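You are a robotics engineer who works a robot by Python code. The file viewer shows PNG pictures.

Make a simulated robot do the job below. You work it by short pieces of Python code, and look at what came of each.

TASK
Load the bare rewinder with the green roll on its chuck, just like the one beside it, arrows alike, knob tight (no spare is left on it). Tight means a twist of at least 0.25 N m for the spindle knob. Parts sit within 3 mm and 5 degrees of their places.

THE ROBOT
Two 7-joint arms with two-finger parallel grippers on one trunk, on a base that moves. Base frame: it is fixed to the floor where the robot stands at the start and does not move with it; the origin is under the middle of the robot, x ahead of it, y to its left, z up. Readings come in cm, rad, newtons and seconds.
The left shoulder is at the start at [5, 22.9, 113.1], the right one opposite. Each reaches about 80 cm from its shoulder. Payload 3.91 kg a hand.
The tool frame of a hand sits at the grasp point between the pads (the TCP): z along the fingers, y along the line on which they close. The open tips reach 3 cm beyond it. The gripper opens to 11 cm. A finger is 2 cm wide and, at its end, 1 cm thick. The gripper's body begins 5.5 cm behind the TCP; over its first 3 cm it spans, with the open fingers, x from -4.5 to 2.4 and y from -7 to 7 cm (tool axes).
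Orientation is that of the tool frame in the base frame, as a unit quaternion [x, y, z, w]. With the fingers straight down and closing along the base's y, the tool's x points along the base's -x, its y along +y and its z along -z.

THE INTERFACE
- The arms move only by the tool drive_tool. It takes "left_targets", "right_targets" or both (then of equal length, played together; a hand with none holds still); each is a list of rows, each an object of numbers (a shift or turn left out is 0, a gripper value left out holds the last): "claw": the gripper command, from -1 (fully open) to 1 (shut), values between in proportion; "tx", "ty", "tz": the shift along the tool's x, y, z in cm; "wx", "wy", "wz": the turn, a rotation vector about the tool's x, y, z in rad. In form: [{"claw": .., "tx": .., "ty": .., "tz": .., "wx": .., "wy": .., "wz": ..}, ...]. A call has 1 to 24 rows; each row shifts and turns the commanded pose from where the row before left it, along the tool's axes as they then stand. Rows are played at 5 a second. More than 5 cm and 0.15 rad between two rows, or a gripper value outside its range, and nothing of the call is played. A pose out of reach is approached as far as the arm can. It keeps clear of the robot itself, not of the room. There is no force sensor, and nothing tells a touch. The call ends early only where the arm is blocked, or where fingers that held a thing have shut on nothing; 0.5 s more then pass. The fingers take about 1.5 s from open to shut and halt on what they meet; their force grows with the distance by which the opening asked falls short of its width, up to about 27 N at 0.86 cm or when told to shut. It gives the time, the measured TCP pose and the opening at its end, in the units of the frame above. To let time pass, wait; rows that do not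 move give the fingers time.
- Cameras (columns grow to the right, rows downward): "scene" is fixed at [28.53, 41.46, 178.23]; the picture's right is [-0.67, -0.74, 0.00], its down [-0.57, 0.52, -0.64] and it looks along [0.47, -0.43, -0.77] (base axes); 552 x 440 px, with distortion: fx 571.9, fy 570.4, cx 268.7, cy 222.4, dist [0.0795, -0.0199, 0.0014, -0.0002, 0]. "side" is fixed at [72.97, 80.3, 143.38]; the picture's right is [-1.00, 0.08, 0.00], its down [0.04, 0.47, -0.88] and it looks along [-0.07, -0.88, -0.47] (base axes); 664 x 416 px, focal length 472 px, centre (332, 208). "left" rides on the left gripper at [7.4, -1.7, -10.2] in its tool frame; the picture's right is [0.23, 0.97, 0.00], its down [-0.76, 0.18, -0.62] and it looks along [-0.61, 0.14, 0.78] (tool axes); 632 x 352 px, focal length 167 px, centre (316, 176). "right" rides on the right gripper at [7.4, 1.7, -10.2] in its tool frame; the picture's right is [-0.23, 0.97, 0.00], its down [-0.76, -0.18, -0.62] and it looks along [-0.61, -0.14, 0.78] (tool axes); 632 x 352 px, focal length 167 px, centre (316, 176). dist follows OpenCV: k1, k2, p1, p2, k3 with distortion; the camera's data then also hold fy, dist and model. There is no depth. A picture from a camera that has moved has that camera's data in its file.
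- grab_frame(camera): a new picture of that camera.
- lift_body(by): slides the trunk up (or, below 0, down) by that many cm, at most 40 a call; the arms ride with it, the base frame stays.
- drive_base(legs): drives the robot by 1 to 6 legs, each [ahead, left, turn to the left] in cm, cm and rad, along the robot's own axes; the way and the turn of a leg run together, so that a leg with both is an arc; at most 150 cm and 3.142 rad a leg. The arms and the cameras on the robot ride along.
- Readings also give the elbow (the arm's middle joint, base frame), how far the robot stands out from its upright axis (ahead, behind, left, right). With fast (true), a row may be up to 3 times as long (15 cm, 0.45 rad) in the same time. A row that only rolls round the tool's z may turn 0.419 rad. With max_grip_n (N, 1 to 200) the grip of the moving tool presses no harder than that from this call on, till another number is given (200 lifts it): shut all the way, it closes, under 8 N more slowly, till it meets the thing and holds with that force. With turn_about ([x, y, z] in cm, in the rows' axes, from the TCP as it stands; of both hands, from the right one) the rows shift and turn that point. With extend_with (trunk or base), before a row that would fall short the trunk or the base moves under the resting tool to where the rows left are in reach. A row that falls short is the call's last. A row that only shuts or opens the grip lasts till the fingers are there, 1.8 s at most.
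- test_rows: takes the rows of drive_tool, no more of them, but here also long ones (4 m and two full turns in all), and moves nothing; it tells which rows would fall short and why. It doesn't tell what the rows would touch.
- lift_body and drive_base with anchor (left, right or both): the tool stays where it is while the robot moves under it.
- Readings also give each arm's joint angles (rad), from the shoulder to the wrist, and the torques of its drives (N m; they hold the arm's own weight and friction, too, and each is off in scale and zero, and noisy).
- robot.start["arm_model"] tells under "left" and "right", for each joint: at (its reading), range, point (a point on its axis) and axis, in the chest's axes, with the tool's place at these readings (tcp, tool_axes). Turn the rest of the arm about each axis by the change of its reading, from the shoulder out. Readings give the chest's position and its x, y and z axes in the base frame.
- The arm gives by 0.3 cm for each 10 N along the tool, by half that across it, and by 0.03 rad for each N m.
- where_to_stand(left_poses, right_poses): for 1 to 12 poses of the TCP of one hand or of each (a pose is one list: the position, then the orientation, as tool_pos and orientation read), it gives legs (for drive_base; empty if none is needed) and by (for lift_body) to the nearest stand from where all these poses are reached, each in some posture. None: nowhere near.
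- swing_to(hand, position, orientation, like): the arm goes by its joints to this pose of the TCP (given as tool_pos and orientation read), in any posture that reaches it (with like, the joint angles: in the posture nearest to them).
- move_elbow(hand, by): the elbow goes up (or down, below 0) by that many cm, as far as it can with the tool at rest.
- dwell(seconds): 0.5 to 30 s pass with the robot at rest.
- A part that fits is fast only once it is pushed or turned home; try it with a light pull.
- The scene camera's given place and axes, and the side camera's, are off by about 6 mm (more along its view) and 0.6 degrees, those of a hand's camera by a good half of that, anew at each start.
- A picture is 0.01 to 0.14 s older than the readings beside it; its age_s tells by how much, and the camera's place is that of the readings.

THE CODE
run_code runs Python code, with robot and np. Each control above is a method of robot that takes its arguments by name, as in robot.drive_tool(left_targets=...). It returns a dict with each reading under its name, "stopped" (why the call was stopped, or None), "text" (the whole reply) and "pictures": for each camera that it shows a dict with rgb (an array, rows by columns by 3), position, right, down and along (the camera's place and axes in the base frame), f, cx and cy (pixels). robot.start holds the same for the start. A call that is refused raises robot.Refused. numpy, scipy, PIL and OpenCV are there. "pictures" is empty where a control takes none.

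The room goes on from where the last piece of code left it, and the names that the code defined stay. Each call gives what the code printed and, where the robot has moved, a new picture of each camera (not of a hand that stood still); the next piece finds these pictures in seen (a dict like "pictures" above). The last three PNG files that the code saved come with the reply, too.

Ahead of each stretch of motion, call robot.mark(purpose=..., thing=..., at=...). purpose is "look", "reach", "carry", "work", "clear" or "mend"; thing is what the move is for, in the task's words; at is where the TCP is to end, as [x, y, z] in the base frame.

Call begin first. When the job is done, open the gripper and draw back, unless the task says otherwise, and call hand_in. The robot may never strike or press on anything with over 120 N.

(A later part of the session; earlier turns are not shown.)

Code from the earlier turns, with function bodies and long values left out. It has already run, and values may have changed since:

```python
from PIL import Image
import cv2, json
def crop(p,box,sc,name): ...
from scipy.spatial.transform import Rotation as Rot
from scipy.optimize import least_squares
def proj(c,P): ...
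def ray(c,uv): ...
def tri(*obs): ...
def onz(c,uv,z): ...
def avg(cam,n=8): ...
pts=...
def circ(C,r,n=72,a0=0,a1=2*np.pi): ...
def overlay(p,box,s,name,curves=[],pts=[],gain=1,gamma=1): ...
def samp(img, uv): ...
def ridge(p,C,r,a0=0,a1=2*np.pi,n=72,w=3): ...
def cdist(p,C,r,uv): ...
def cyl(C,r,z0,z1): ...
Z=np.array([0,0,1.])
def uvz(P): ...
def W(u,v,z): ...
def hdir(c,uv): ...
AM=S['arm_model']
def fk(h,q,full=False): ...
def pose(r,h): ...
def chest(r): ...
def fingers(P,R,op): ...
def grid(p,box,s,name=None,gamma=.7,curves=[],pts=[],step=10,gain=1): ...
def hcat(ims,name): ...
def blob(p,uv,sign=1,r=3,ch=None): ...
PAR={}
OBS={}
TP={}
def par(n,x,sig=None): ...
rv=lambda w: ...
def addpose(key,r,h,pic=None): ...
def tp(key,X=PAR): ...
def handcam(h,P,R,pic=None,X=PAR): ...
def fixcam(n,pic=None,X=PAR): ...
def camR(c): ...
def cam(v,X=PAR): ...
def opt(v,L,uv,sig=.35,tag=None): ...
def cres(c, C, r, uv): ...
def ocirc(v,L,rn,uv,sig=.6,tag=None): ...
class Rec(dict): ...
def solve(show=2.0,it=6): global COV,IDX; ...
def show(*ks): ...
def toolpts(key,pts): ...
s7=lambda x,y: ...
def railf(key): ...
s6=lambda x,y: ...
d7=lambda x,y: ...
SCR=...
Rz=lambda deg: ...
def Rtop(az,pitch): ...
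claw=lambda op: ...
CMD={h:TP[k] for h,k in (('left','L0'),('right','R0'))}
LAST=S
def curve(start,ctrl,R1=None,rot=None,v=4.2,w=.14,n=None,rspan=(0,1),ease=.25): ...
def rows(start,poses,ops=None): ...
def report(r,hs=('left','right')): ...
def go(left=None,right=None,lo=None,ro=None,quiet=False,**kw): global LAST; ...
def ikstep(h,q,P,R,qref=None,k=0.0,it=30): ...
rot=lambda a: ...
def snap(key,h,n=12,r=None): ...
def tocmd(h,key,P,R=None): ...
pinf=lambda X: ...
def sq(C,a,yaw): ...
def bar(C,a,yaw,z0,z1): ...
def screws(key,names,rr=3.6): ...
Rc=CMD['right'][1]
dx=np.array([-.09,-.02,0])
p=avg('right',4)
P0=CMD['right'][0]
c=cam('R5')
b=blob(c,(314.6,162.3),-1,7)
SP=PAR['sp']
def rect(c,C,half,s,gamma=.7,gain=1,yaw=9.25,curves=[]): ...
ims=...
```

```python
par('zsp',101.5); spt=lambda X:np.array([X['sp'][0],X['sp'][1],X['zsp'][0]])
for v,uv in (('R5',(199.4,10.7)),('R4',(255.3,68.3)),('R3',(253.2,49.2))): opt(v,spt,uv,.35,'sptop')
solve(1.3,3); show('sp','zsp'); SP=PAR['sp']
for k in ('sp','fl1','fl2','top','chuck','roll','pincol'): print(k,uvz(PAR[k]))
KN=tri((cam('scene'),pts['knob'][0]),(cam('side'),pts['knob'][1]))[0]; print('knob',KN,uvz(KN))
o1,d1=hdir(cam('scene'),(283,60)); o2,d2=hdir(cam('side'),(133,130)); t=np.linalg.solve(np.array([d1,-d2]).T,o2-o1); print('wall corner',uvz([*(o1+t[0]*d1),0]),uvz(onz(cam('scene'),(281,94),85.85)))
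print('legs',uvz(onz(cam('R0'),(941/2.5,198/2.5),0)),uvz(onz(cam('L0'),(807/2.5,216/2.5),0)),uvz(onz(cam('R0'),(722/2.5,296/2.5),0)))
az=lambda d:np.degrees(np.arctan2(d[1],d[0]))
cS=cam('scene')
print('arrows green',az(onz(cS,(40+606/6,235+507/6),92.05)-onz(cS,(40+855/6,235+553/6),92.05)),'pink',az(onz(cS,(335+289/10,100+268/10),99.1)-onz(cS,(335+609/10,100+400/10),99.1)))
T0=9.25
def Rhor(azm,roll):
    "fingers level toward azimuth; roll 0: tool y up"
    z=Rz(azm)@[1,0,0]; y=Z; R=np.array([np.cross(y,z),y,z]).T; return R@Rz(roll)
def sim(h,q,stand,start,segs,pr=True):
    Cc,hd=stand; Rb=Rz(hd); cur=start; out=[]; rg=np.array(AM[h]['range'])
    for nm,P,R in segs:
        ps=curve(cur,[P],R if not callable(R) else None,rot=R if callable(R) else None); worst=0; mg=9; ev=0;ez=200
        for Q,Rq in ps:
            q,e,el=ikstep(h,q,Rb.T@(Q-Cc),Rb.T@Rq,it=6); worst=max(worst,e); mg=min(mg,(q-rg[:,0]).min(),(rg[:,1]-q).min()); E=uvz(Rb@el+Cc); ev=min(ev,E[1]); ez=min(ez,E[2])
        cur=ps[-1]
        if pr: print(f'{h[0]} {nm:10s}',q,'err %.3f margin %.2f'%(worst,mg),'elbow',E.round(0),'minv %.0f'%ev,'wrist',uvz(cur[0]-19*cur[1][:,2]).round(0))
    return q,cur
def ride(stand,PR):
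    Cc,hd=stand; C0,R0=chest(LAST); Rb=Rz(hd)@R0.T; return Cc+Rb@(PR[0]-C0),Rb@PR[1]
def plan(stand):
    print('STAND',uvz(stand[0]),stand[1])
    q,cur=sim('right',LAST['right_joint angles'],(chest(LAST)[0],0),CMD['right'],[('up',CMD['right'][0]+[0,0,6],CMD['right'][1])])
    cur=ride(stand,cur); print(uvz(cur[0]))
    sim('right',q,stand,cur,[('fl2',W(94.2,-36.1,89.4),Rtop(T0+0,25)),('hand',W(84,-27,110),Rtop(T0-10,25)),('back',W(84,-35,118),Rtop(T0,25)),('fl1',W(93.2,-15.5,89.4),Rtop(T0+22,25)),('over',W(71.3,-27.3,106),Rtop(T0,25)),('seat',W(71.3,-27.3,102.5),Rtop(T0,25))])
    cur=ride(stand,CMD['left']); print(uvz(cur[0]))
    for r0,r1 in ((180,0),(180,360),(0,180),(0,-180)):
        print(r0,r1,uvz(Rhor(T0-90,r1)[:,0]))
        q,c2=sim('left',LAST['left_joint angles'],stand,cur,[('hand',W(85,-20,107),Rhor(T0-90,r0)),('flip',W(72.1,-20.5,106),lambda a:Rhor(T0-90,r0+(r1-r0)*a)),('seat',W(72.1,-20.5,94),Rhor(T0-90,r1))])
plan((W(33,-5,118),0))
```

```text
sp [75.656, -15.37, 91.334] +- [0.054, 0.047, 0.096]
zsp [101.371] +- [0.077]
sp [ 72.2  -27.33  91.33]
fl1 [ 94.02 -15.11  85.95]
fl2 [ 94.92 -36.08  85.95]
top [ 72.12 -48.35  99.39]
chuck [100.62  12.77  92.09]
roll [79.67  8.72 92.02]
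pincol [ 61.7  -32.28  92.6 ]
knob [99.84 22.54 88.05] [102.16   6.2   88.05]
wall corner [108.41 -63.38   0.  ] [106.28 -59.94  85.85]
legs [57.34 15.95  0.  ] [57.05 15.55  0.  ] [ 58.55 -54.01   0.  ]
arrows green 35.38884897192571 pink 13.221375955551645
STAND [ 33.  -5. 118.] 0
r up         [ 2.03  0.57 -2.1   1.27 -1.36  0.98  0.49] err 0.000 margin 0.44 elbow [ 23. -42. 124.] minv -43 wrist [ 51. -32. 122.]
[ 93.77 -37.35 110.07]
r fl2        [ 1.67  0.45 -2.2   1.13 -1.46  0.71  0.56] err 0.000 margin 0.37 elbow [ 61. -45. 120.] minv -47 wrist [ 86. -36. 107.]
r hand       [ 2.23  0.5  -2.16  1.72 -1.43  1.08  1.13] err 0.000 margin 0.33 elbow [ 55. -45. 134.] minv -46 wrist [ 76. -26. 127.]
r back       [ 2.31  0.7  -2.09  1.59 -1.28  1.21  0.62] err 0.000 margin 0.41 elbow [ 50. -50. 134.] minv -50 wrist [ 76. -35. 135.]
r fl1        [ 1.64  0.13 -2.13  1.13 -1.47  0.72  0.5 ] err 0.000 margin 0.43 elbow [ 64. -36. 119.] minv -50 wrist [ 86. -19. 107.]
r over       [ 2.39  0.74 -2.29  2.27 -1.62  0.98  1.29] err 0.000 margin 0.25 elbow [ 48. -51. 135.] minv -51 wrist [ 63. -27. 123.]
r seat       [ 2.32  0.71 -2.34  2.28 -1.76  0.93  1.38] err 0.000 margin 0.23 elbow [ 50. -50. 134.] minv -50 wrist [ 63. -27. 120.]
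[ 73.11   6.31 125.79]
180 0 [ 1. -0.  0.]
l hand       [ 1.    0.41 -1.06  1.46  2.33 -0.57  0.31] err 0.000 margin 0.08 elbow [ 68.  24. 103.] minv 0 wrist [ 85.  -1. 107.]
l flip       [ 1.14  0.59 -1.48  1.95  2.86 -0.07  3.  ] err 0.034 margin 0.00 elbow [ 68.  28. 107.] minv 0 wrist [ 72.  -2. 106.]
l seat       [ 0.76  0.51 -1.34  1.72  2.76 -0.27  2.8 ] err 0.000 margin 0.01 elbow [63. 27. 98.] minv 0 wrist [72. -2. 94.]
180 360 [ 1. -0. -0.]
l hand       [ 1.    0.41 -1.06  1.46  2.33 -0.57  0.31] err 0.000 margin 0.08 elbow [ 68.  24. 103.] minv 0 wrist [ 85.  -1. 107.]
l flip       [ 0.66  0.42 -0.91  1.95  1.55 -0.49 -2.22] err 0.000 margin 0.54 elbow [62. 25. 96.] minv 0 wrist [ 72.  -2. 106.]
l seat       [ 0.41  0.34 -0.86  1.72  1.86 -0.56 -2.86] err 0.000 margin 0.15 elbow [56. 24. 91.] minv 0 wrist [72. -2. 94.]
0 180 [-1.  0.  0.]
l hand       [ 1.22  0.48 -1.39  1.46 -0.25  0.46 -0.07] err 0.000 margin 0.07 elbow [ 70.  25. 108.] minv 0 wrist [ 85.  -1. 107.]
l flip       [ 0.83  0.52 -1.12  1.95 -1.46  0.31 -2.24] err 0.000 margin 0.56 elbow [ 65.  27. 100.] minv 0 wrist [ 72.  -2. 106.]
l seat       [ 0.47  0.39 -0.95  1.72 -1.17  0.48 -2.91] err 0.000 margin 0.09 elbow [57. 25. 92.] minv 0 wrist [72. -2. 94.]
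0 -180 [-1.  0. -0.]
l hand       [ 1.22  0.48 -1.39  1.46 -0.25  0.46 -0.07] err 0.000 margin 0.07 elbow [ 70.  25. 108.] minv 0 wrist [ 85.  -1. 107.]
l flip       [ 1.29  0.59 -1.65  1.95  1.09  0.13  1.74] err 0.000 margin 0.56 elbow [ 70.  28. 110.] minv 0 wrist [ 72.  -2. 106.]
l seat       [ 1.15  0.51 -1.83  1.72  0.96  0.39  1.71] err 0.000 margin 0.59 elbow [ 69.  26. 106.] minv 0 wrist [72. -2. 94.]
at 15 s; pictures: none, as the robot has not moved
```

```python
stand=(W(33.5,-4.5,118),0)
cur=ride(stand,CMD['left'])
q,c2=sim('left',LAST['left_joint angles'],stand,cur,[('hand',W(82,-14,107),Rhor(T0-90,0)),('in',W(82,-20,107),Rhor(T0-90,0)),('flip',W(72.1,-20.5,106),lambda a:Rhor(T0-90,-180*a)),('seat',W(72.1,-20.5,94),Rhor(T0-90,180)),('out',W(72.1,-14,95),Rhor(T0-90,180)),('up',W(76,-10,108),Rhor(T0-80,180)),
 ('prechuck',W(100,12.8,99),Rtop(T0,30)),('chuck',W(100,12.8,92),Rtop(T0,30)),('lift',W(98,10,104),Rtop(T0,30)),('over',W(72,-26.7,110),Rtop(T0-57,30)),('seat',W(72,-26.7,100),Rtop(T0-57,30)),('up',W(72,-22,108),Rtop(T0-57,30))])
for a in (0,-45,-90,45,90):
    print(a)
    q2,c3=sim('left',q,stand,c2,[('preroll',W(78,8.7,100),Rtop(T0+a,0)),('roll',W(78,8.7,90.5),Rtop(T0+a,0)),('lift',W(78,8.7,105),Rtop(T0+a,0)),('over',W(71,-26,108),Rtop(T0+a-22,0)),('seat',W(71,-26,97.5),Rtop(T0+a-22,0)),('up',W(69,-24,110),Rtop(T0+a-22,0)),('knob',W(101,6.2,89.5),Rtop(T0-10,20)),('over',W(72,-27,106),Rtop(T0-55,20)),('vert',W(72.2,-27.3,105),Rtop(T0-55,0))])
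```

```text
l hand       [ 1.17  0.69 -1.38  1.7  -0.24  0.42 -0.07] err 0.000 margin 0.07 elbow [ 68.  32. 109.] minv 0 wrist [ 82.   5. 107.]
l in         [ 1.2   0.52 -1.41  1.61 -0.26  0.34 -0.06] err 0.000 margin 0.85 elbow [ 70.  27. 108.] minv 0 wrist [ 82.  -1. 107.]
l flip       [ 1.25  0.58 -1.61  1.96  1.14  0.1   1.67] err 0.000 margin 0.56 elbow [ 70.  28. 110.] minv 0 wrist [ 72.  -2. 106.]
l seat       [ 1.14  0.49 -1.83  1.72  1.    0.38  1.66] err 0.000 margin 0.58 elbow [ 69.  26. 106.] minv 0 wrist [72. -2. 94.]
l out        [ 1.23  0.68 -1.93  1.86  0.93  0.46  1.73] err 0.000 margin 0.64 elbow [ 68.  31. 109.] minv 0 wrist [72.  5. 95.]
l up         [ 1.32  0.93 -1.64  2.12  1.2   0.15  1.67] err 0.000 margin 0.39 elbow [ 65.  37. 113.] minv 0 wrist [ 73.   9. 108.]
l prechuck   [ 0.85 -0.14  0.28  1.43 -0.3  -1.69  3.  ] err 0.026 margin 0.00 elbow [66. 10. 99.] minv 0 wrist [ 90.  13. 115.]
l chuck      [ 0.74 -0.17  0.32  1.38 -0.3  -1.52  3.  ] err 0.006 margin 0.00 elbow [63.  9. 97.] minv 0 wrist [ 90.  13. 108.]
l lift       [ 0.91 -0.23  0.27  1.52 -0.4  -1.82  3.  ] err 0.003 margin 0.00 elbow [ 66.   7. 101.] minv 0 wrist [ 89.  10. 120.]
l over       [ 0.8  -0.4  -0.56  1.66  0.07 -2.01  3.  ] err 0.364 margin 0.00 elbow [ 61.   1. 100.] minv 0 wrist [ 67. -19. 126.]
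l seat       [ 0.52 -0.4  -0.65  1.69 -0.02 -1.88  3.  ] err 0.345 margin 0.00 elbow [55.  2. 94.] minv 0 wrist [ 67. -19. 116.]
l up         [ 0.7  -0.4  -0.55  1.83  0.06 -2.01  3.  ] err 0.233 margin 0.00 elbow [59.  1. 98.] minv 0 wrist [ 67. -14. 124.]
0
l preroll    [ 0.8  -0.4   0.42  2.03 -1.26 -2.01  2.4 ] err 0.840 margin 0.00 elbow [62.  3. 99.] minv 0 wrist [ 78.   9. 119.]
l roll       [ 0.47 -0.4   0.32  1.95 -0.77 -2.01  2.73] err 0.660 margin 0.00 elbow [55.  4. 93.] minv 0 wrist [ 78.   9. 110.]
l lift       [ 0.99 -0.4   0.48  2.03 -1.5  -2.01  2.26] err 0.844 margin 0.00 elbow [ 65.   2. 104.] minv 0 wrist [ 78.   9. 124.]
l over       [ 0.95 -0.4  -0.18  1.48 -1.24 -2.01  2.72] err 1.614 margin 0.00 elbow [ 64.   1. 103.] minv 0 wrist [ 71. -26. 127.]
l seat       [ 0.6  -0.4  -0.32  1.4  -0.63 -2.01  3.  ] err 1.409 margin 0.00 elbow [57.  2. 96.] minv 0 wrist [ 71. -26. 116.]
l up         [ 0.96 -0.4  -0.28  1.54 -0.91 -2.01  2.92] err 1.340 margin 0.00 elbow [ 64.   1. 103.] minv 0 wrist [ 69. -24. 129.]
l knob       [ 0.87 -0.19  0.29  1.07 -0.3  -1.54  2.98] err 1.401 margin 0.00 elbow [ 66.   8. 100.] minv 0 wrist [ 95.   7. 107.]
l over       [ 0.79 -0.4  -0.56  1.54  0.02 -2.01  3.  ] err 0.401 margin 0.00 elbow [61.  1. 99.] minv 0 wrist [ 68. -22. 124.]
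l vert       [ 1.01 -0.4  -0.53  1.17  0.14 -2.01  3.  ] err 0.518 margin 0.00 elbow [ 64.   0. 105.] minv 0 wrist [ 72. -27. 124.]
-45
l preroll    [ 0.82  0.5  -0.53  2.01  0.99 -2.01  3.  ] err 0.698 margin 0.00 elbow [ 65.  28. 100.] minv 0 wrist [ 78.   9. 119.]
l roll       [ 0.51  0.4  -0.41  1.95  0.65 -2.01  3.  ] err 0.483 margin 0.00 elbow [59. 26. 94.] minv 0 wrist [ 78.   9. 110.]
l lift       [ 1.05  0.61 -0.67  2.    1.26 -2.01  3.  ] err 0.656 margin 0.00 elbow [ 68.  30. 106.] minv 0 wrist [ 78.   9. 124.]
l over       [ 1.17 -0.4  -0.69  1.21  0.55 -2.01  3.  ] err 0.766 margin 0.00 elbow [ 66.  -0. 108.] minv -0 wrist [ 71. -26. 127.]
l seat       [ 0.85 -0.4  -0.73  1.25  0.3  -2.01  3.  ] err 0.354 margin 0.00 elbow [ 62.   1. 101.] minv 0 wrist [ 71. -26. 116.]
l up         [ 1.17 -0.4  -0.68  1.35  0.58 -2.01  3.  ] err 0.510 margin 0.00 elbow [ 66.  -0. 108.] minv -0 wrist [ 69. -24. 129.]
l knob       [ 0.86 -0.15  0.22  1.07 -0.23 -1.55  3.  ] err 0.520 margin 0.00 elbow [66.  9. 99.] minv -0 wrist [ 95.   7. 107.]
l over       [ 0.79 -0.4  -0.56  1.54  0.02 -2.01  3.  ] err 0.401 margin 0.00 elbow [61.  1. 99.] minv 0 wrist [ 68. -22. 124.]
l vert       [ 1.01 -0.4  -0.53  1.17  0.14 -2.01  3.  ] err 0.518 margin 0.00 elbow [ 64.   0. 105.] minv 0 wrist [ 72. -27. 124.]
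-90
l preroll    [ 1.03  0.74 -0.86  1.98  1.31 -2.01  2.77] err 0.374 margin 0.00 elbow [ 66.  33. 107.] minv 0 wrist [ 78.   9. 119.]
l roll       [ 0.85  0.77 -0.95  1.94  1.12 -1.8   2.69] err 0.000 margin 0.06 elbow [ 64.  34. 103.] minv 0 wrist [ 78.   9. 110.]
l lift       [ 1.22  0.76 -0.93  1.96  1.47 -2.01  2.82] err 0.036 margin 0.00 elbow [ 68.  34. 111.] minv 0 wrist [ 78.   9. 124.]
l over       [ 1.53 -0.28 -1.2   1.19  1.38 -1.9   2.77] err 0.008 margin 0.00 elbow [ 69.   2. 118.] minv 0 wrist [ 71. -26. 127.]
l seat       [ 1.35 -0.23 -1.35  1.23  1.27 -1.75  2.77] err 0.000 margin 0.13 elbow [ 69.   4. 112.] minv 0 wrist [ 71. -26. 116.]
l up         [ 1.54 -0.23 -1.16  1.33  1.43 -1.96  2.87] err 0.000 margin 0.04 elbow [ 70.   4. 118.] minv 0 wrist [ 69. -24. 129.]
l knob       [ 0.86 -0.14  0.19  1.07 -0.21 -1.56  3.  ] err 0.137 margin 0.00 elbow [66. 10. 99.] minv 0 wrist [ 95.   7. 107.]
l over       [ 0.79 -0.4  -0.56  1.54  0.02 -2.01  3.  ] err 0.401 margin 0.00 elbow [61.  1. 99.] minv 0 wrist [ 68. -22. 124.]
l vert       [ 1.01 -0.4  -0.53  1.17  0.14 -2.01  3.  ] err 0.518 margin 0.00 elbow [ 64.   0. 105.] minv 0 wrist [ 72. -27. 124.]
45
l preroll    [ 0.84 -0.4   0.47  2.02 -1.34 -2.01  3.  ] err 0.836 margin 0.00 elbow [ 63.   3. 100.] minv 0 wrist [ 78.   9. 119.]
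l roll       [ 0.59 -0.4   0.5   1.96 -1.03 -2.01  3.  ] err 0.693 margin 0.00 elbow [58.  3. 95.] minv 0 wrist [ 78.   9. 110.]
l lift       [ 1.   -0.4   0.49  2.03 -1.52 -2.01  3.  ] err 0.836 margin 0.00 elbow [ 65.   2. 104.] minv 0 wrist [ 78.   9. 124.]
l over       [ 0.94 -0.4   0.1   1.71 -1.62 -2.01  3.  ] err 1.731 margin 0.00 elbow [ 66.   2. 105.] minv 0 wrist [ 71. -26. 127.]
l seat       [ 0.63 -0.4  -0.18  1.52 -1.36 -2.01  3.  ] err 1.670 margin 0.00 elbow [58.  2. 96.] minv 0 wrist [ 71. -26. 116.]
l up         [ 1.11 -0.4   0.08  1.53 -1.77 -2.01  3.  ] err 1.864 margin 0.00 elbow [ 67.   1. 109.] minv 0 wrist [ 69. -24. 129.]
l knob       [ 0.9  -0.26  0.42  1.07 -0.42 -1.52  2.9 ] err 1.757 margin 0.00 elbow [ 65.   6. 101.] minv 0 wrist [ 95.   7. 107.]
l over       [ 0.79 -0.4  -0.56  1.54  0.02 -2.01  3.  ] err 0.401 margin 0.00 elbow [61.  1. 99.] minv 0 wrist [ 68. -22. 124.]
l vert       [ 1.01 -0.4  -0.53  1.17  0.14 -2.01  3.  ] err 0.518 margin 0.00 elbow [ 64.   0. 105.] minv 0 wrist [ 72. -27. 124.]
90
l preroll    [ 0.97 -0.4   0.65  1.95 -1.52 -2.01  3.  ] err 1.011 margin 0.00 elbow [ 65.   2. 103.] minv 0 wrist [ 78.   9. 119.]
l roll       [ 0.78 -0.4   0.77  1.99 -1.26 -2.    3.  ] err 0.961 margin 0.00 elbow [62.  3. 98.] minv 0 wrist [ 78.   9. 110.]
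l lift       [ 1.09 -0.4   0.63  1.91 -1.65 -2.01  3.  ] err 0.958 margin 0.00 elbow [ 66.   2. 106.] minv 0 wrist [ 78.   9. 124.]
l over       [ 1.03 -0.4   0.69  1.62 -1.65 -2.01  3.  ] err 2.384 margin 0.00 elbow [ 67.   3. 106.] minv 0 wrist [ 71. -26. 127.]
l seat       [ 0.76 -0.4   0.75  1.46 -1.36 -2.01  3.  ] err 2.360 margin 0.00 elbow [ 63.   3. 100.] minv 0 wrist [ 71. -26. 117.]
l up         [ 2.17 -0.4   0.71  0.08 -2.14 -2.01  3.  ] err 2.483 margin 0.00 elbow [ 65.   2. 132.] minv 0 wrist [ 69. -24. 129.]
l knob       [ 0.92 -0.3   0.5   1.07 -0.49 -1.5   2.87] err 2.272 margin 0.00 elbow [ 65.   5. 101.] minv 0 wrist [ 95.   7. 107.]
l over       [ 0.79 -0.4  -0.56  1.54  0.02 -2.01  3.  ] err 0.401 margin 0.00 elbow [61.  1. 99.] minv 0 wrist [ 68. -22. 124.]
l vert       [ 1.01 -0.4  -0.53  1.17  0.14 -2.01  3.  ] err 0.518 margin 0.00 elbow [ 64.   0. 105.] minv 0 wrist [ 72. -27. 124.]
at 15 s; pictures: none, as the robot has not moved
```

```python
def post(h,stand,P,R,ez,q0=None):
    "postures (both wrist branches) with the elbow outward at height ez"
    Cc,hd=stand; Rb=Rz(hd); Pl=Rb.T@(P-Cc); Rl=Rb.T@R
    def f(q):
        p,r,pt,ax=fk(h,q,True); return np.r_[(p-Pl),30*Rot.from_matrix(Rl@r.T).as_rotvec(),.05*(pt[3][2]+Cc[2]-ez)]
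    best=None
    for w in ((0,1,0),(0,-1,0),(2,1,2),(-2,1,-2)):
        r=least_squares(f,[1.6,.4,-1.7,1.5,*w])
        x=(r.x+np.pi)%(2*np.pi)-np.pi; c=r.cost+(x[2]>0)*10+(x[3]<0)*10
        if best is None or c<best[0]-1e-6: best=(c,x)
    a=best[1]; b=a.copy(); b[4]+=np.pi; b[5]*=-1; b[6]+=np.pi; b=(b+np.pi)%(2*np.pi)-np.pi
    return sorted([a,b],key=lambda x:x[5])
for nm,P,R,ez in [('hand r0',W(82,-14,107),Rhor(T0-90,0),122),('hand r180',W(82,-14,107),Rhor(T0-90,180),122),
 ('seat r0',W(72.1,-20.5,94),Rhor(T0-90,0),113),('seat r180',W(72.1,-20.5,94),Rhor(T0-90,180),113),
 ('prechuck',W(100,12.8,99),Rtop(T0,30),120),('over',W(72,-26.7,110),Rtop(T0-57,30),126),('seat',W(72,-26.7,100),Rtop(T0-57,30),122),
 ('roll',W(78,8.7,90.5),Rtop(T0-30,0),122),('over',W(71,-26,108),Rtop(T0-52,0),126),('knob',W(101,6.2,89.5),Rtop(T0-10,20),118),('vert',W(72.2,-27.3,105),Rtop(T0-55,0),126)]:
    print(nm,*post('left',stand,P,R,ez))
```

```text
hand r0 [ 1.76  0.58 -2.2   1.7  -2.11 -0.64  2.12] [ 1.76  0.58 -2.2   1.7   1.03  0.64 -1.02]
hand r180 [ 1.76  0.58 -2.2   1.71 -2.11 -0.64 -1.02] [ 1.76  0.58 -2.2   1.71  1.03  0.64  2.12]
seat r0 [ 1.44  0.36 -2.23  1.72 -1.69 -0.67  1.45] [ 1.44  0.36 -2.23  1.72  1.45  0.67 -1.69]
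seat r180 [ 1.44  0.36 -2.23  1.72 -1.69 -0.67 -1.69] [ 1.44  0.36 -2.23  1.72  1.45  0.67  1.45]
prechuck [ 1.67  0.76 -1.81  1.43  1.24 -1.08 -2.18] [ 1.67  0.76 -1.81  1.43 -1.9   1.08  0.96]
over [ 1.83  0.02 -1.56  1.64  1.44 -1.21 -2.27] [ 1.83  0.02 -1.56  1.64 -1.7   1.21  0.87]
seat [ 1.71 -0.   -1.75  1.68  1.26 -1.05 -2.16] [ 1.71 -0.   -1.75  1.68 -1.88  1.05  0.98]
roll [ 1.79  0.79 -2.13  1.94  1.58 -1.14 -2.4 ] [ 1.79  0.79 -2.13  1.94 -1.56  1.14  0.74]
over [ 1.84 -0.22 -1.6   1.19  1.85 -1.59 -2.48] [ 1.84 -0.22 -1.6   1.19 -1.29  1.59  0.66]
knob [ 1.6   0.45 -2.04  1.07  1.6  -0.9  -2.47] [ 1.6   0.45 -2.04  1.07 -1.55  0.9   0.67]
vert [ 1.86 -0.28 -1.74  1.1   1.93 -1.48 -2.6 ] [ 1.86 -0.28 -1.74  1.1  -1.21  1.48  0.54]
at 15 s; pictures: none, as the robot has not moved
```

```python
P0,Rc=CMD['right']
robot.mark(purpose='clear',thing='white guide roller',at=(P0+[0,0,9]).round(1).tolist())
path=[(P0,Rc)]+curve(CMD['right'],[P0+[0,0,9]],v=3.2)
r=go(right=path,ro=5.2)
robot.mark(purpose='reach',thing='lower flange',at=(PAR['fl2']+[-.6,0,3.5]).round(1).tolist())
old=r
r=robot.drive_base(legs=[[33.8,0.8,0]]); LAST=r; print(r['text'])
for h in ('left','right'): CMD[h]=pose(r,h)
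snap('R6','right'); snap('L1','left'); CMD['right']=TP['R6']; CMD['left']=TP['L1']; report(r)
grid(cam('R6'),(0,0,632,352),2.5,'a.png',step=20,curves=[circ(PAR[k],6.27) for k in ('fl1','fl2')]+[circ(PAR[k]+[0,0,1.5],1.4) for k in ('fl1','fl2')]);
```

```text
t 17.0 stopped None chest [-0.03, 0.03, 113.08] out [68.4, 29.5, 48.3, 45.3]
  right P [ 65.13 -22.22 108.37] uvz [ 60.71 -32.4  108.37] dP [-0.05 -0.21  0.21] dR(deg) [ 0.25  0.14 -0.03] open 5.26
    q [2.066, 0.565, -2.056, 1.23, -1.335, 1.052, 0.457] elbow uvz [ 22.99 -42.07 124.84] tau [13.43, -1.75, 5.19, -2.71, -0.3, -0.5, -0.07]
t: 19.6
left_tool_pos: [70.86, 18.75, 120.89]
left_orientation: [-0.002, 1.0, -0.001, 0.0]
left_opening: 11.01
left_joint angles: [2.201, 0.726, -1.496, 1.731, 2.149, -1.953, 1.141]
left_joint torques: [9.49, -2.21, 4.94, -1.91, 0.06, -0.07, -0.17]
left_elbow: [58.06, 42.79, 127.88]
right_tool_pos: [98.41, -21.19, 108.36]
right_orientation: [0.963, 0.078, 0.257, -0.022]
right_opening: 5.26
right_joint angles: [2.066, 0.565, -2.056, 1.232, -1.335, 1.052, 0.457]
right_joint torques: [14.27, -1.4, 5.47, -2.86, -0.19, -0.35, -0.14]
right_elbow: [62.57, -37.45, 125.26]
trunk travel left (down, up): [-35.1, 15.2]
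robot x, y, heading: [32.99, 1.03, 0.003]
stands out: [68.4, 29.5, 48.3, 45.3]
chest position: [33.33, 0.8, 113.07]
chest axes: [[1.0, 0.0018, -0.0001], [-0.0018, 1.0, 0.0001], [0.0001, -0.0001, 1.0]]
t 19.6 stopped None chest [33.33, 0.8, 113.07] out [68.4, 29.5, 48.3, 45.3]
  left P [ 70.86  18.75 120.89] uvz [ 72.95   7.12 120.89] dP [-0.04  0.05 -0.01] dR(deg) [-0.01  0.03 -0.04] open 11.01
    q [2.201, 0.726, -1.496, 1.731, 2.149, -1.953, 1.141] elbow uvz [ 64.18  32.9  127.88] tau [9.49, -2.21, 4.94, -1.91, 0.06, -0.07, -0.17]
  right P [ 98.41 -21.19 108.36] uvz [ 93.72 -36.73 108.36] dP [-0.08  0.07 -0.05] dR(deg) [-0.01 -0.04 -0.01] open 5.26
    q [2.066, 0.565, -2.056, 1.232, -1.335, 1.052, 0.457] elbow uvz [ 55.74 -47.02 125.26] tau [14.27, -1.4, 5.47, -2.86, -0.19, -0.35, -0.14]
at 20 s; pictures: scene, right, left, side, a.png
```

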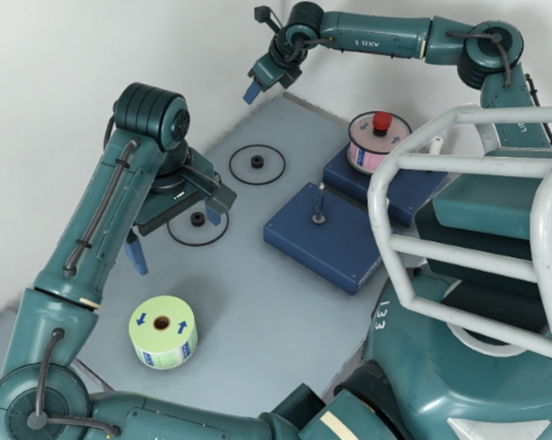

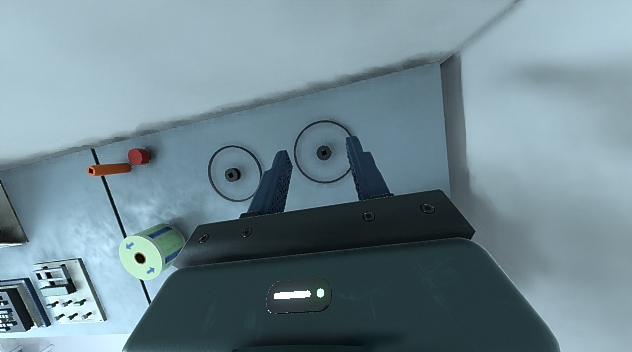

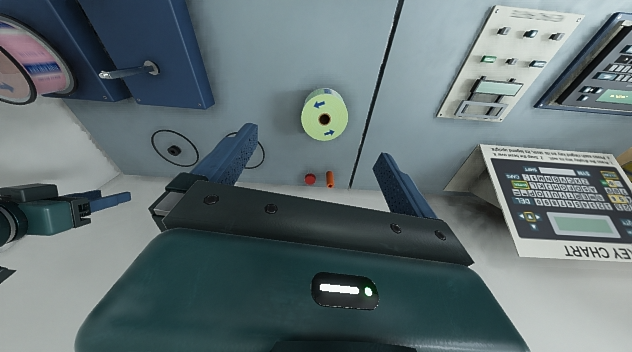

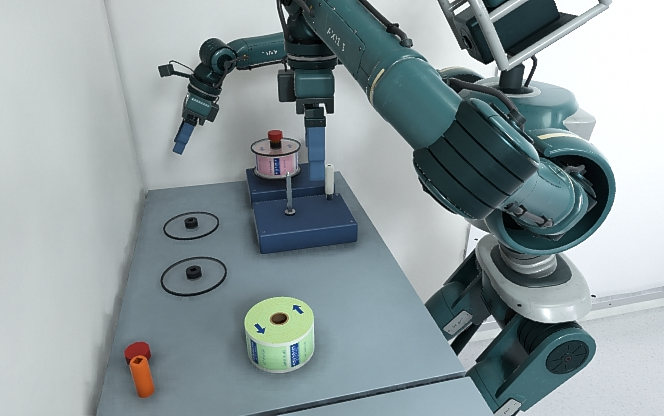

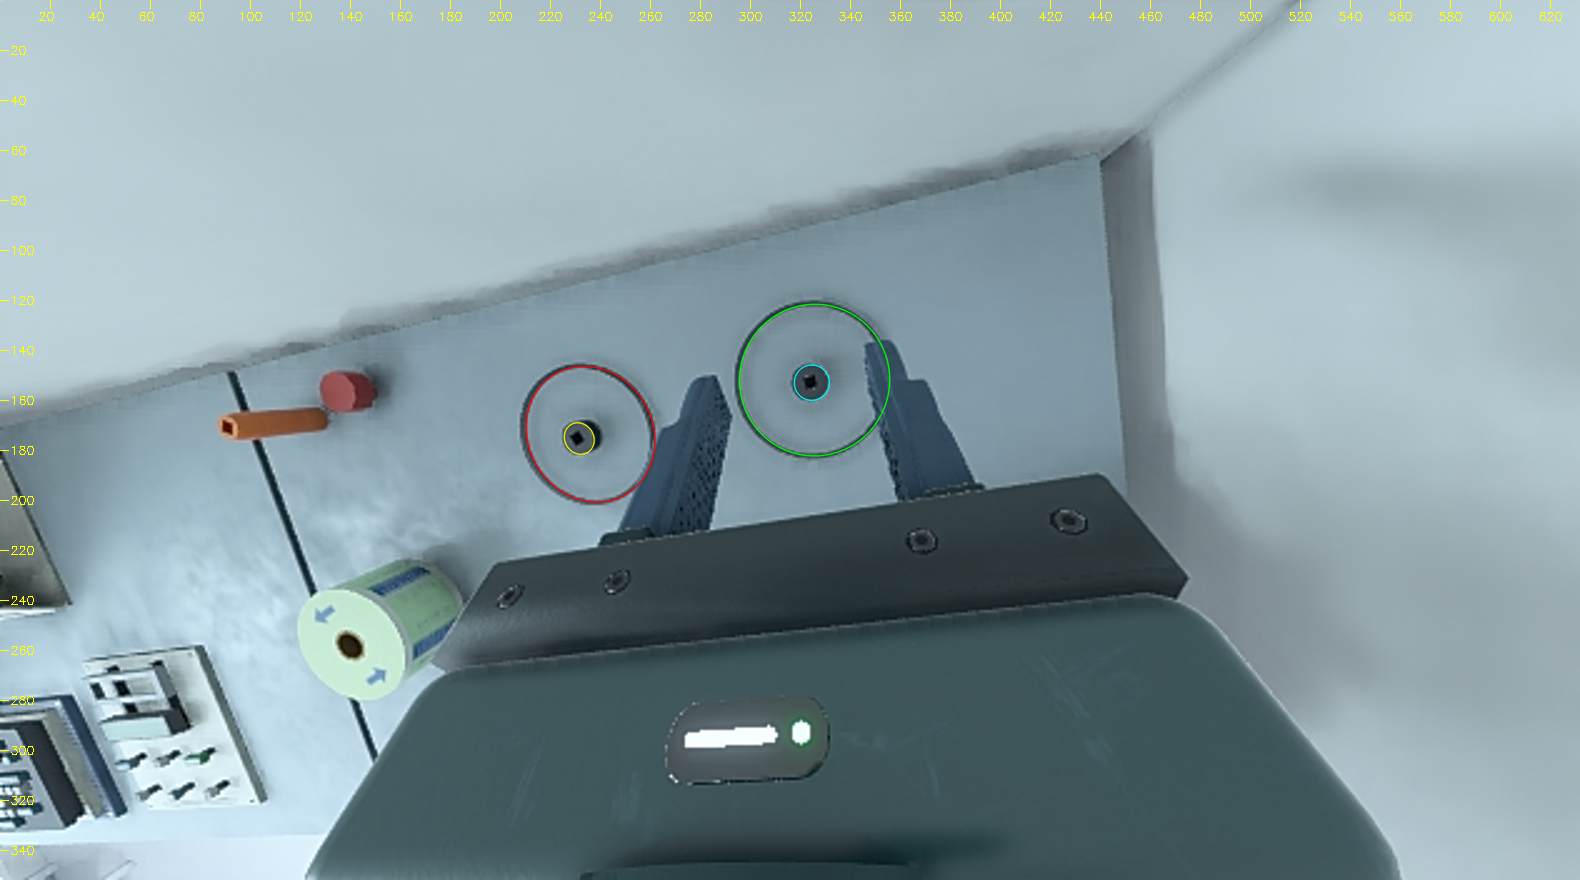

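```python
PRE=set(k for k in TP if k not in ('R6','L1')); par('odo',[0,0,0],[.2,.2,.02])
def tp(key,X=PAR):
    P,R=TP[key]; d=X['p_'+key]
    return P+d[:3]+(X['odo'] if key in PRE else 0),rv(d[3:])@R
def rimobs(v,k,keep=None,pic=None,w=3,sig=.7):
    c=cam(v) if pic is None else pic; uv=ridge(c,PAR[k],PAR['rrim'][0],w=w)
    if keep is not None: uv=uv[keep(uv)]
    ocirc(v,k,'rrim',uv,sig); return uv
rimobs('R6','fl2',lambda u:u[:,0]<341); rimobs('R6','fl1',lambda u:(u[:,0]<243)|(u[:,1]<165)); rimobs('L1','fl2')
rimobs('R4','fl1',lambda u:u[:,1]>4); rimobs('R4','top',lambda u:(u[:,1]>4)&(u[:,0]>490),w=7,sig=1.5)
def auto(v,k,sign,rr,ch=None,sig=.35,f=None):
    c=cam(v); u0=proj(c,PAR[k] if f is None else f(PAR))[0]; b=blob(c,u0,sign,rr,ch); print(v,k,b-u0); opt(v,f or k,b,sig,k)
auto('R6','roll',-1,9,[0,1,0]); auto('L1','roll',-1,9,[0,1,0]); auto('R4','roll',-1,11,[0,1,0]); auto('scene','roll',-1,11,[1,0,0]); auto('side','roll',-1,11,[1,0,0])
opt('R6','chuck',(91.0,170.9),.4)
screws('L1',('sA','sE','sC'),3)
solve(1.2,4); show('odo','fl1','fl2','rrim','chuck','roll','sp','zsp','zs','c_left','c_right','p_R6','p_L1')
KN=tri((cam('scene'),pts['knob'][0]),(cam('side'),pts['knob'][1]),(cam('R6'),(136,156.8)))[0]; print(KN)
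ZT=PAR['zs'][0]-5.05
cs=cyl(PAR['roll'],5.5,ZT,PAR['roll'][2])+cyl(KN,1.9,KN[2]-1.6,KN[2])+cyl(PAR['chuck'],1.2,ZT,PAR['chuck'][2])
hcat([grid(cam('R6'),(80,135,200,290),6,curves=cs),grid(cam('L1'),(290,80,360,195),8,curves=cs)],'a.png')
hcat([rect(cam('R6'),PAR[k]+[0,0,1.5],2,100,.8,2.5) for k in ('fl1','fl2')]+[rect(cam('R6'),PAR['chuck'],2,100,1,1)],'b.png')
grid(cam('L1'),(80,40,220,230),6,'c.png',curves=bar(PAR['sp'],1,9.25,PAR['sp'][2],PAR['zsp'][0]-1)+fingers(*tp('R6'),5.26)+[circ(spt(PAR),.3)]);
```

```text
R6 roll [-0.86 -0.14]
L1 roll [0.74 0.25]
R4 roll [-0.06 -0.26]
scene roll [-0.39  0.93]
side roll [0.71 0.66]
sA [0.7 0.6] sE [0.85 0.5 ] sC [0.29 0.49] 
odo [0.032, 0.117, -0.0] +- [0.073, 0.078, 0.02]
fl1 [95.265, 0.371, 86.025] +- [0.068, 0.068, 0.082]
fl2 [99.509, -20.189, 86.023] +- [0.068, 0.065, 0.083]
rrim [6.302] +- [0.012]
chuck [97.34, 28.919, 92.135] +- [0.093, 0.096, 0.097]
roll [77.246, 21.66, 91.983] +- [0.073, 0.077, 0.083]
sp [75.687, -15.249, 91.349] +- [0.071, 0.074, 0.094]
zsp [101.377] +- [0.077]
zs [90.896] +- [0.072]
c_left [-0.256, 0.04, 0.046, 0.007, 0.008, 0.007] +- [0.022, 0.036, 0.045, 0.002, 0.001, 0.001]
c_right [-0.011, -0.216, -0.156, 0.001, 0.006, 0.006] +- [0.02, 0.034, 0.045, 0.001, 0.001, 0.001]
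p_R6 [-0.001, 0.004, -0.006, -0.0, -0.0, -0.0] +- [0.054, 0.054, 0.051, 0.001, 0.001, 0.001]
p_L1 [-0.012, -0.007, 0.002, 0.0, 0.0, -0.0] +- [0.054, 0.054, 0.054, 0.001, 0.001, 0.001]
[99.92 22.7  88.11]
at 20 s; pictures: a.png, b.png, c.png
```

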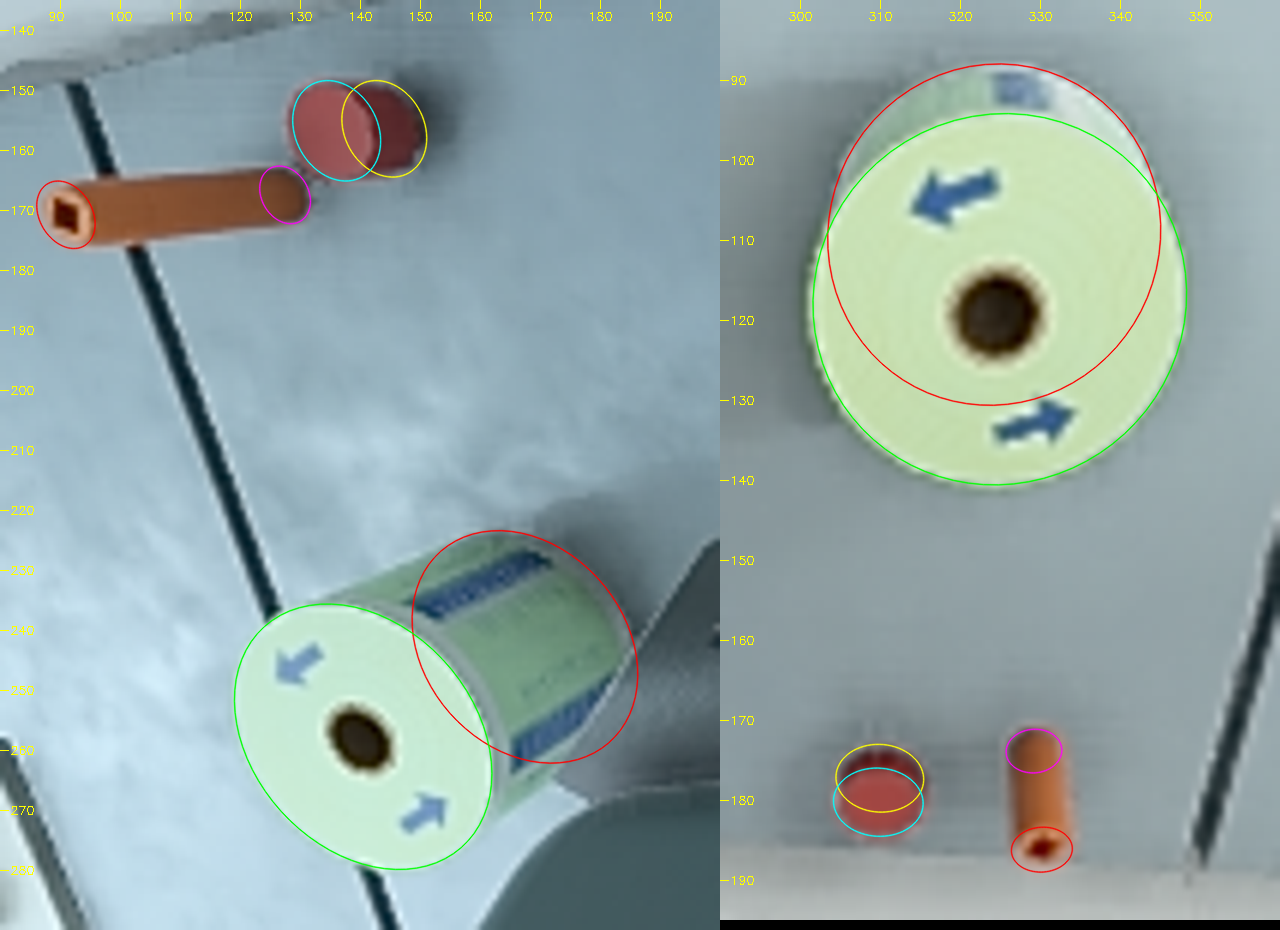

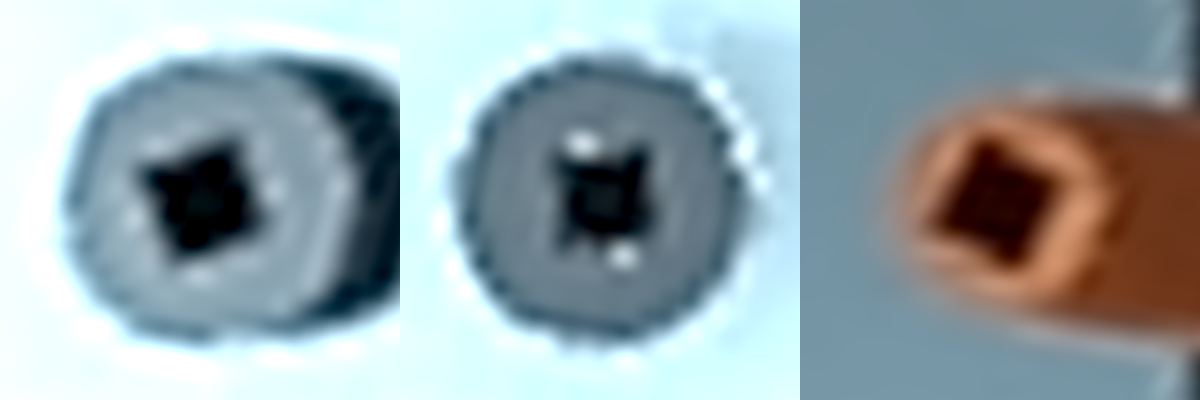

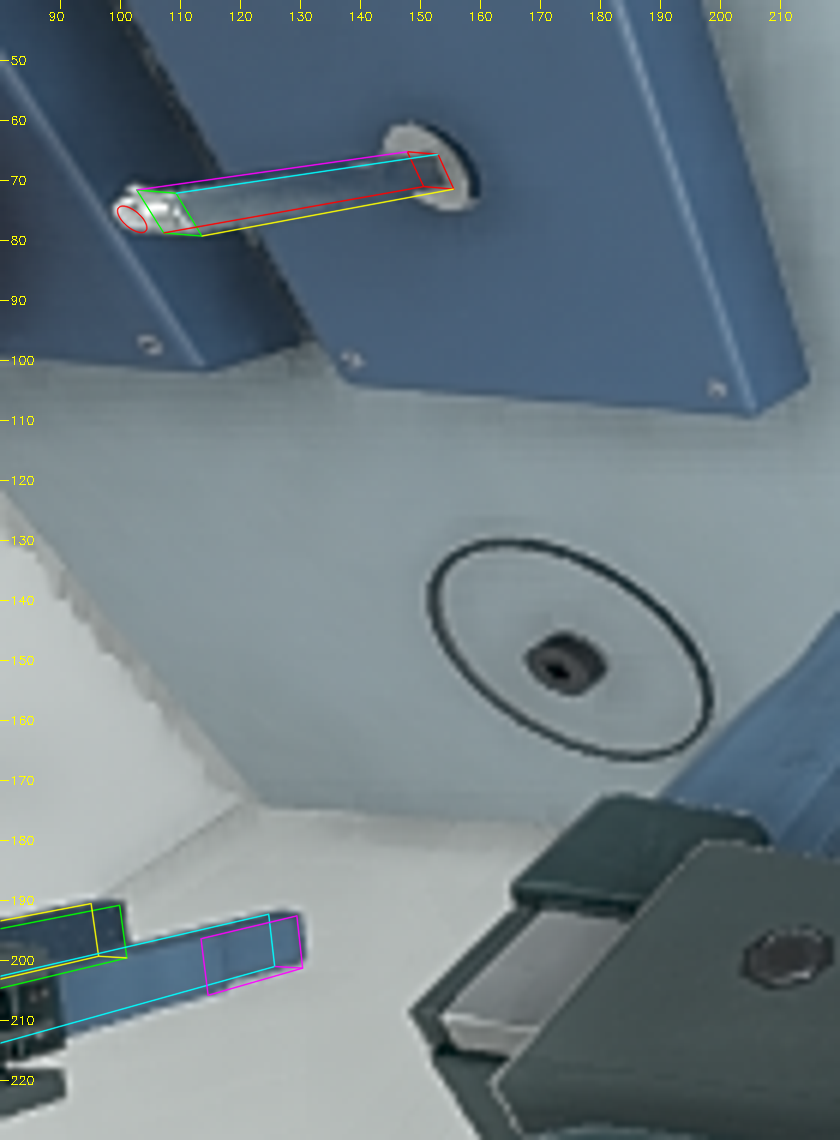

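```python
Rf=Rtop(T0,18); G_HUB=np.array([-.5,0,3])
Pg=PAR['fl2']+[0,0,.58]-Rf@G_HUB
Pc,Rc=tocmd('right','R6',Pg,Rf)
path=curve(CMD['right'],[Pc+[0,0,8],Pc+[0,0,1.2]],Rc,v=3.8)+[(Pc+[0,0,.5],Rc),(Pc,Rc)]
r=go(right=path,ro=4.6)
snap('R7','right',20); c=cam('R7')
uv=rimobs('R7','fl2',lambda u:u[:,1]<200,w=6,sig=1.0); solve(1.2,3); c=cam('R7'); show('fl2','p_R7')
P,R=tp('R7'); print('hub axis in tool',R.T@(PAR['fl2']+[0,0,.58]-P))
hcat([grid(c,(230,100,400,230),6,curves=[circ(PAR['fl2'],6.3),circ(PAR['fl2']+[0,0,1.5],1.4)],gamma=.8),rect(c,PAR['fl2']+[0,0,1.5],2,170,.8,2.5)],'a.png')
grid(fixcam('side',avg('side',2)),(155,185,235,250),12,'b.png',curves=fingers(P,R,4.6)[2:]+[circ(PAR['fl2']+[0,0,1.5],1.4)]);
```

```text
t 21.5 stopped None chest [33.35, 0.81, 113.08] out [71.9, 29.5, 48.3, 41.6]
  right P [ 99.05 -20.28  89.52] uvz [ 94.5  -35.94  89.52] dP [-0.01 -0.01 -0.1 ] dR(deg) [ 0.14 -0.01  0.05] open 4.76
    q [1.709, 0.433, -2.08, 1.019, -1.337, 0.967, 0.394] elbow uvz [ 60.72 -43.63 115.77] tau [15.25, -0.07, 4.64, -1.79, -0.17, -0.29, -0.02]
  res ('R5', 'sF') [-1.4  1.1]
  res ('R7', 'fl2') 2.803142603894677
fl2 [99.376, -20.162, 85.745] +- [0.049, 0.047, 0.074]
p_R7 [0.125, -0.038, 0.338, 0.0, -0.001, -0.0] +- [0.045, 0.045, 0.047, 0.001, 0.001, 0.001]
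hub axis in tool [-0.9  -0.13  3.5 ]
at 22 s; pictures: scene, right, side, a.png, b.png
```

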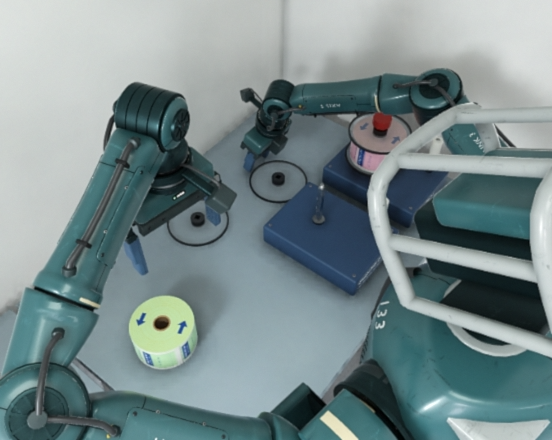

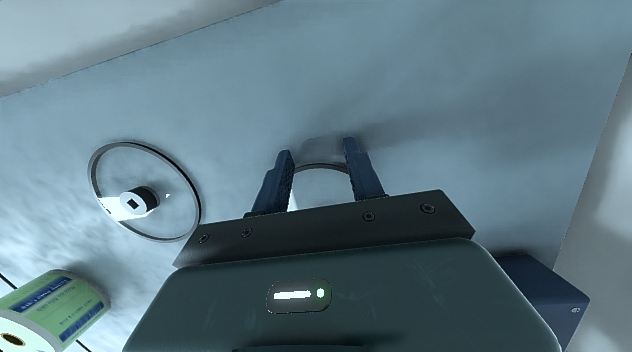

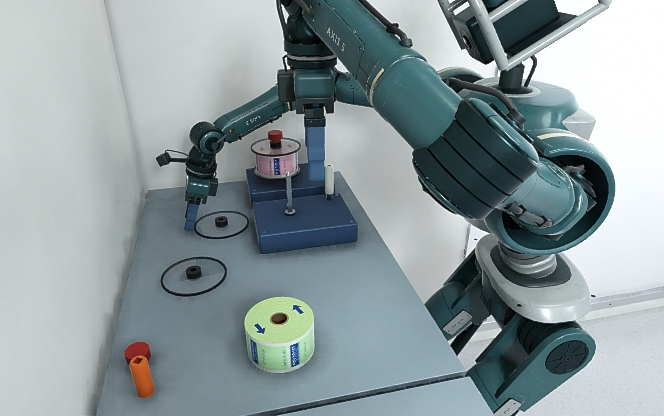

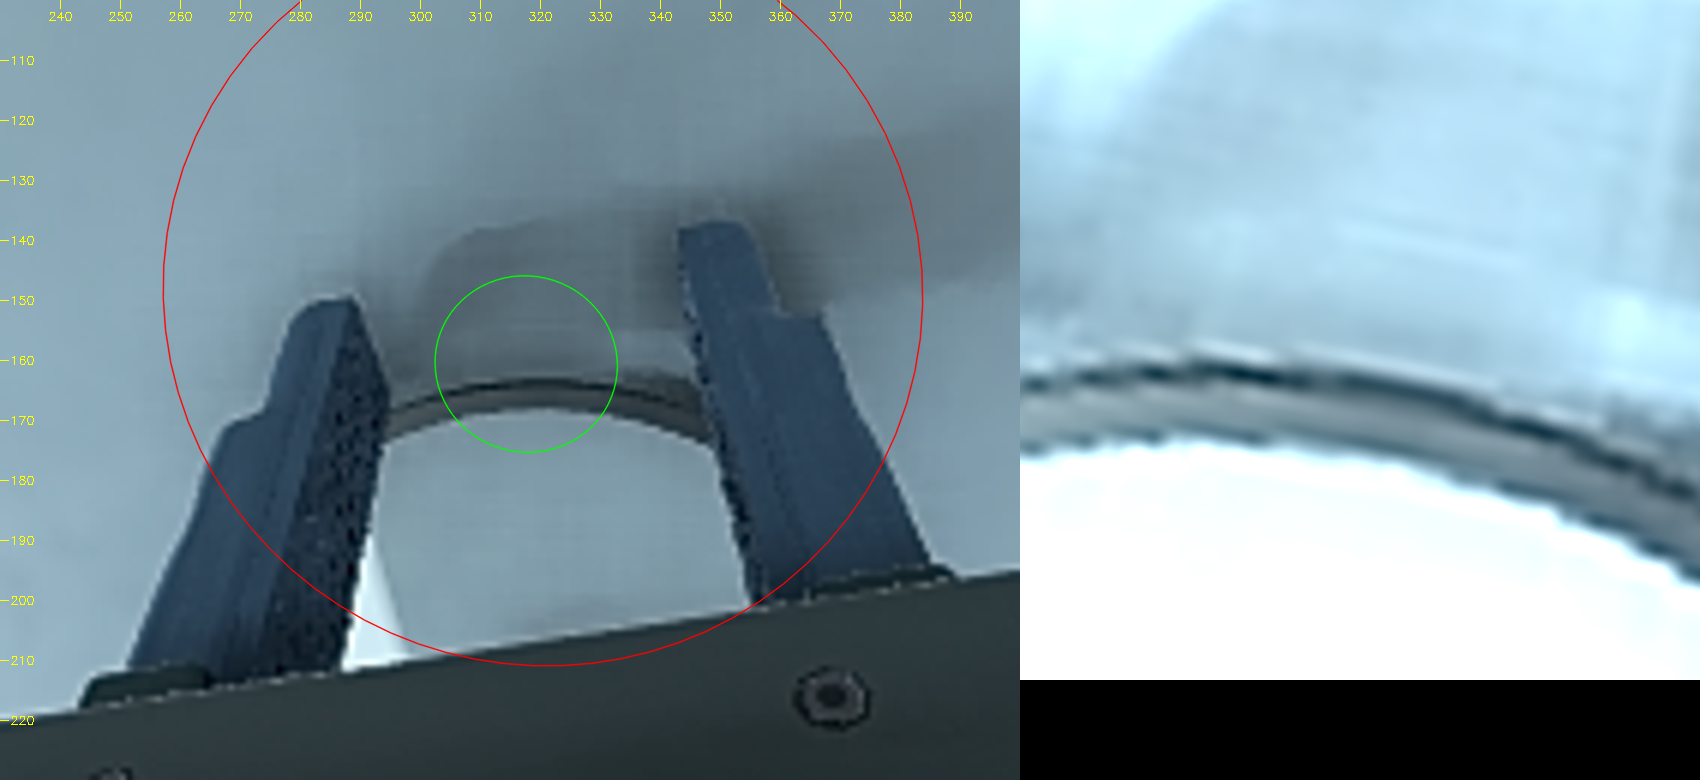

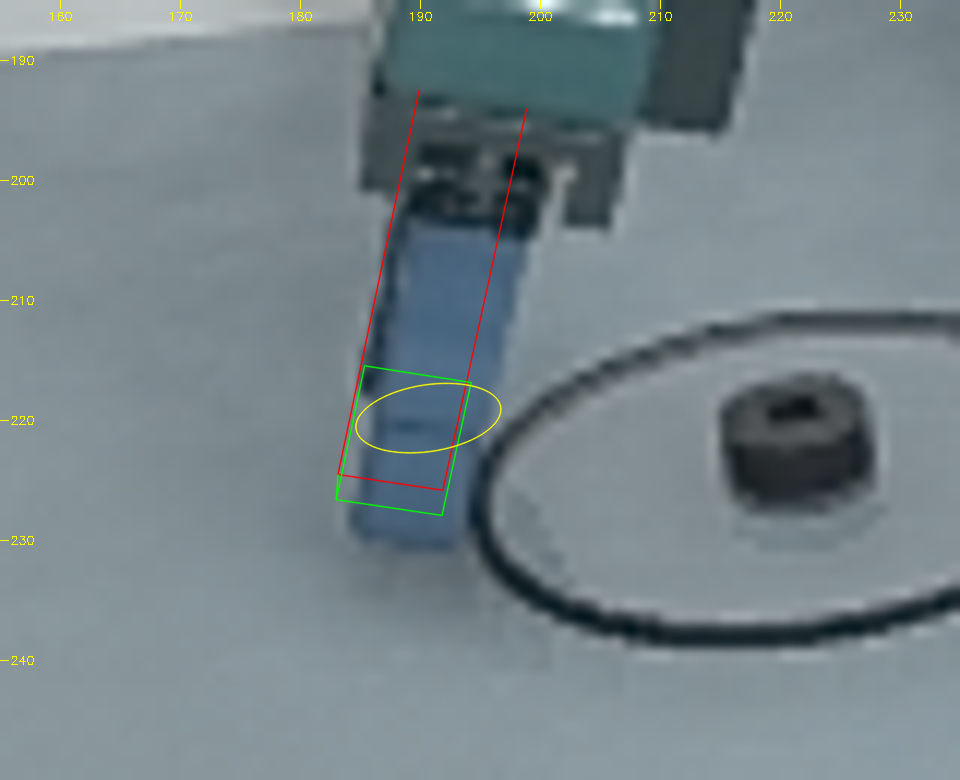

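```python
del OBS[('R7','fl2')]
solve(1.2,4)
sd1=avg('side',4); sc1=avg('scene',4)
par('fl2b',tri((cam('scene'),(278.3,181.5)),(cam('side'),(221.6,224.7)))[0]); print(PAR['fl2b'])
OBS['level3']=lambda X:np.array([X['fl1'][2]-X['fl2b'][2]])/.02
for it in range(2):
    rimobs('scene','fl2b',lambda u:(u[:,0]>268)|(u[:,1]>174),pic=fixcam('scene',sc1),w=4); rimobs('side','fl2b',lambda u:(u[:,0]>200)&(u[:,0]<245),pic=fixcam('side',sd1),w=3.5)
    rimobs('R7','fl1',lambda u:(u[:,1]<195)|((u[:,0]>140)&(u[:,0]<180)),w=5,sig=1.2)
    solve(1.2,3)
show('fl2b','fl1','p_R7'); print(uvz(PAR['fl2b']),PAR['fl2b']-PAR['fl2'],tp('R7')[0]-CMD['right'][0])
C=PAR['fl2b']; cs=[circ(C,6.3),circ(C+[0,0,1.5],1.4),circ(PAR['fl1'],6.3),circ(PAR['fl1']+[0,0,1.5],1.4),circ(PAR['fl1']+[0,0,.15],1.4)]
hcat([grid(fixcam('scene',sc1),(235,140,325,215),7,curves=cs),grid(fixcam('side',sd1),(175,190,265,250),8,curves=cs+fingers(*tp('R7'),4.7)[2:])],'a.png')
grid(cam('R7'),(75,130,375,250),6,'b.png',curves=cs)
hcat([rect(fixcam('scene',sc1),C+[0,0,1.5],2,100,.8,3),rect(cam('R7'),PAR['fl1']+[0,0,1.5],2,100,.8,1)],'c.png')
```

```text
[ 92.38 -20.08  85.88]
  res ('side', 'sA') [1.7 0.4]
  res ('R5', 'sF') [-1.2  1.2]
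  res ('side', 'sA') [1.7 0.4]
  res ('R5', 'sF') [-1.2  1.2]
fl2b [92.356, -20.116, 85.958] +- [0.065, 0.068, 0.077]
fl1 [95.241, 0.332, 85.957] +- [0.053, 0.06, 0.074]
p_R7 [0.027, 0.052, 0.091, 0.001, -0.0, -0.0] +- [0.048, 0.053, 0.048, 0.001, 0.001, 0.001]
[ 87.92 -34.7   85.96] [-7.13  0.12  0.  ] [0.01 0.02 0.07]
at 22 s; pictures: a.png, b.png, c.png
```

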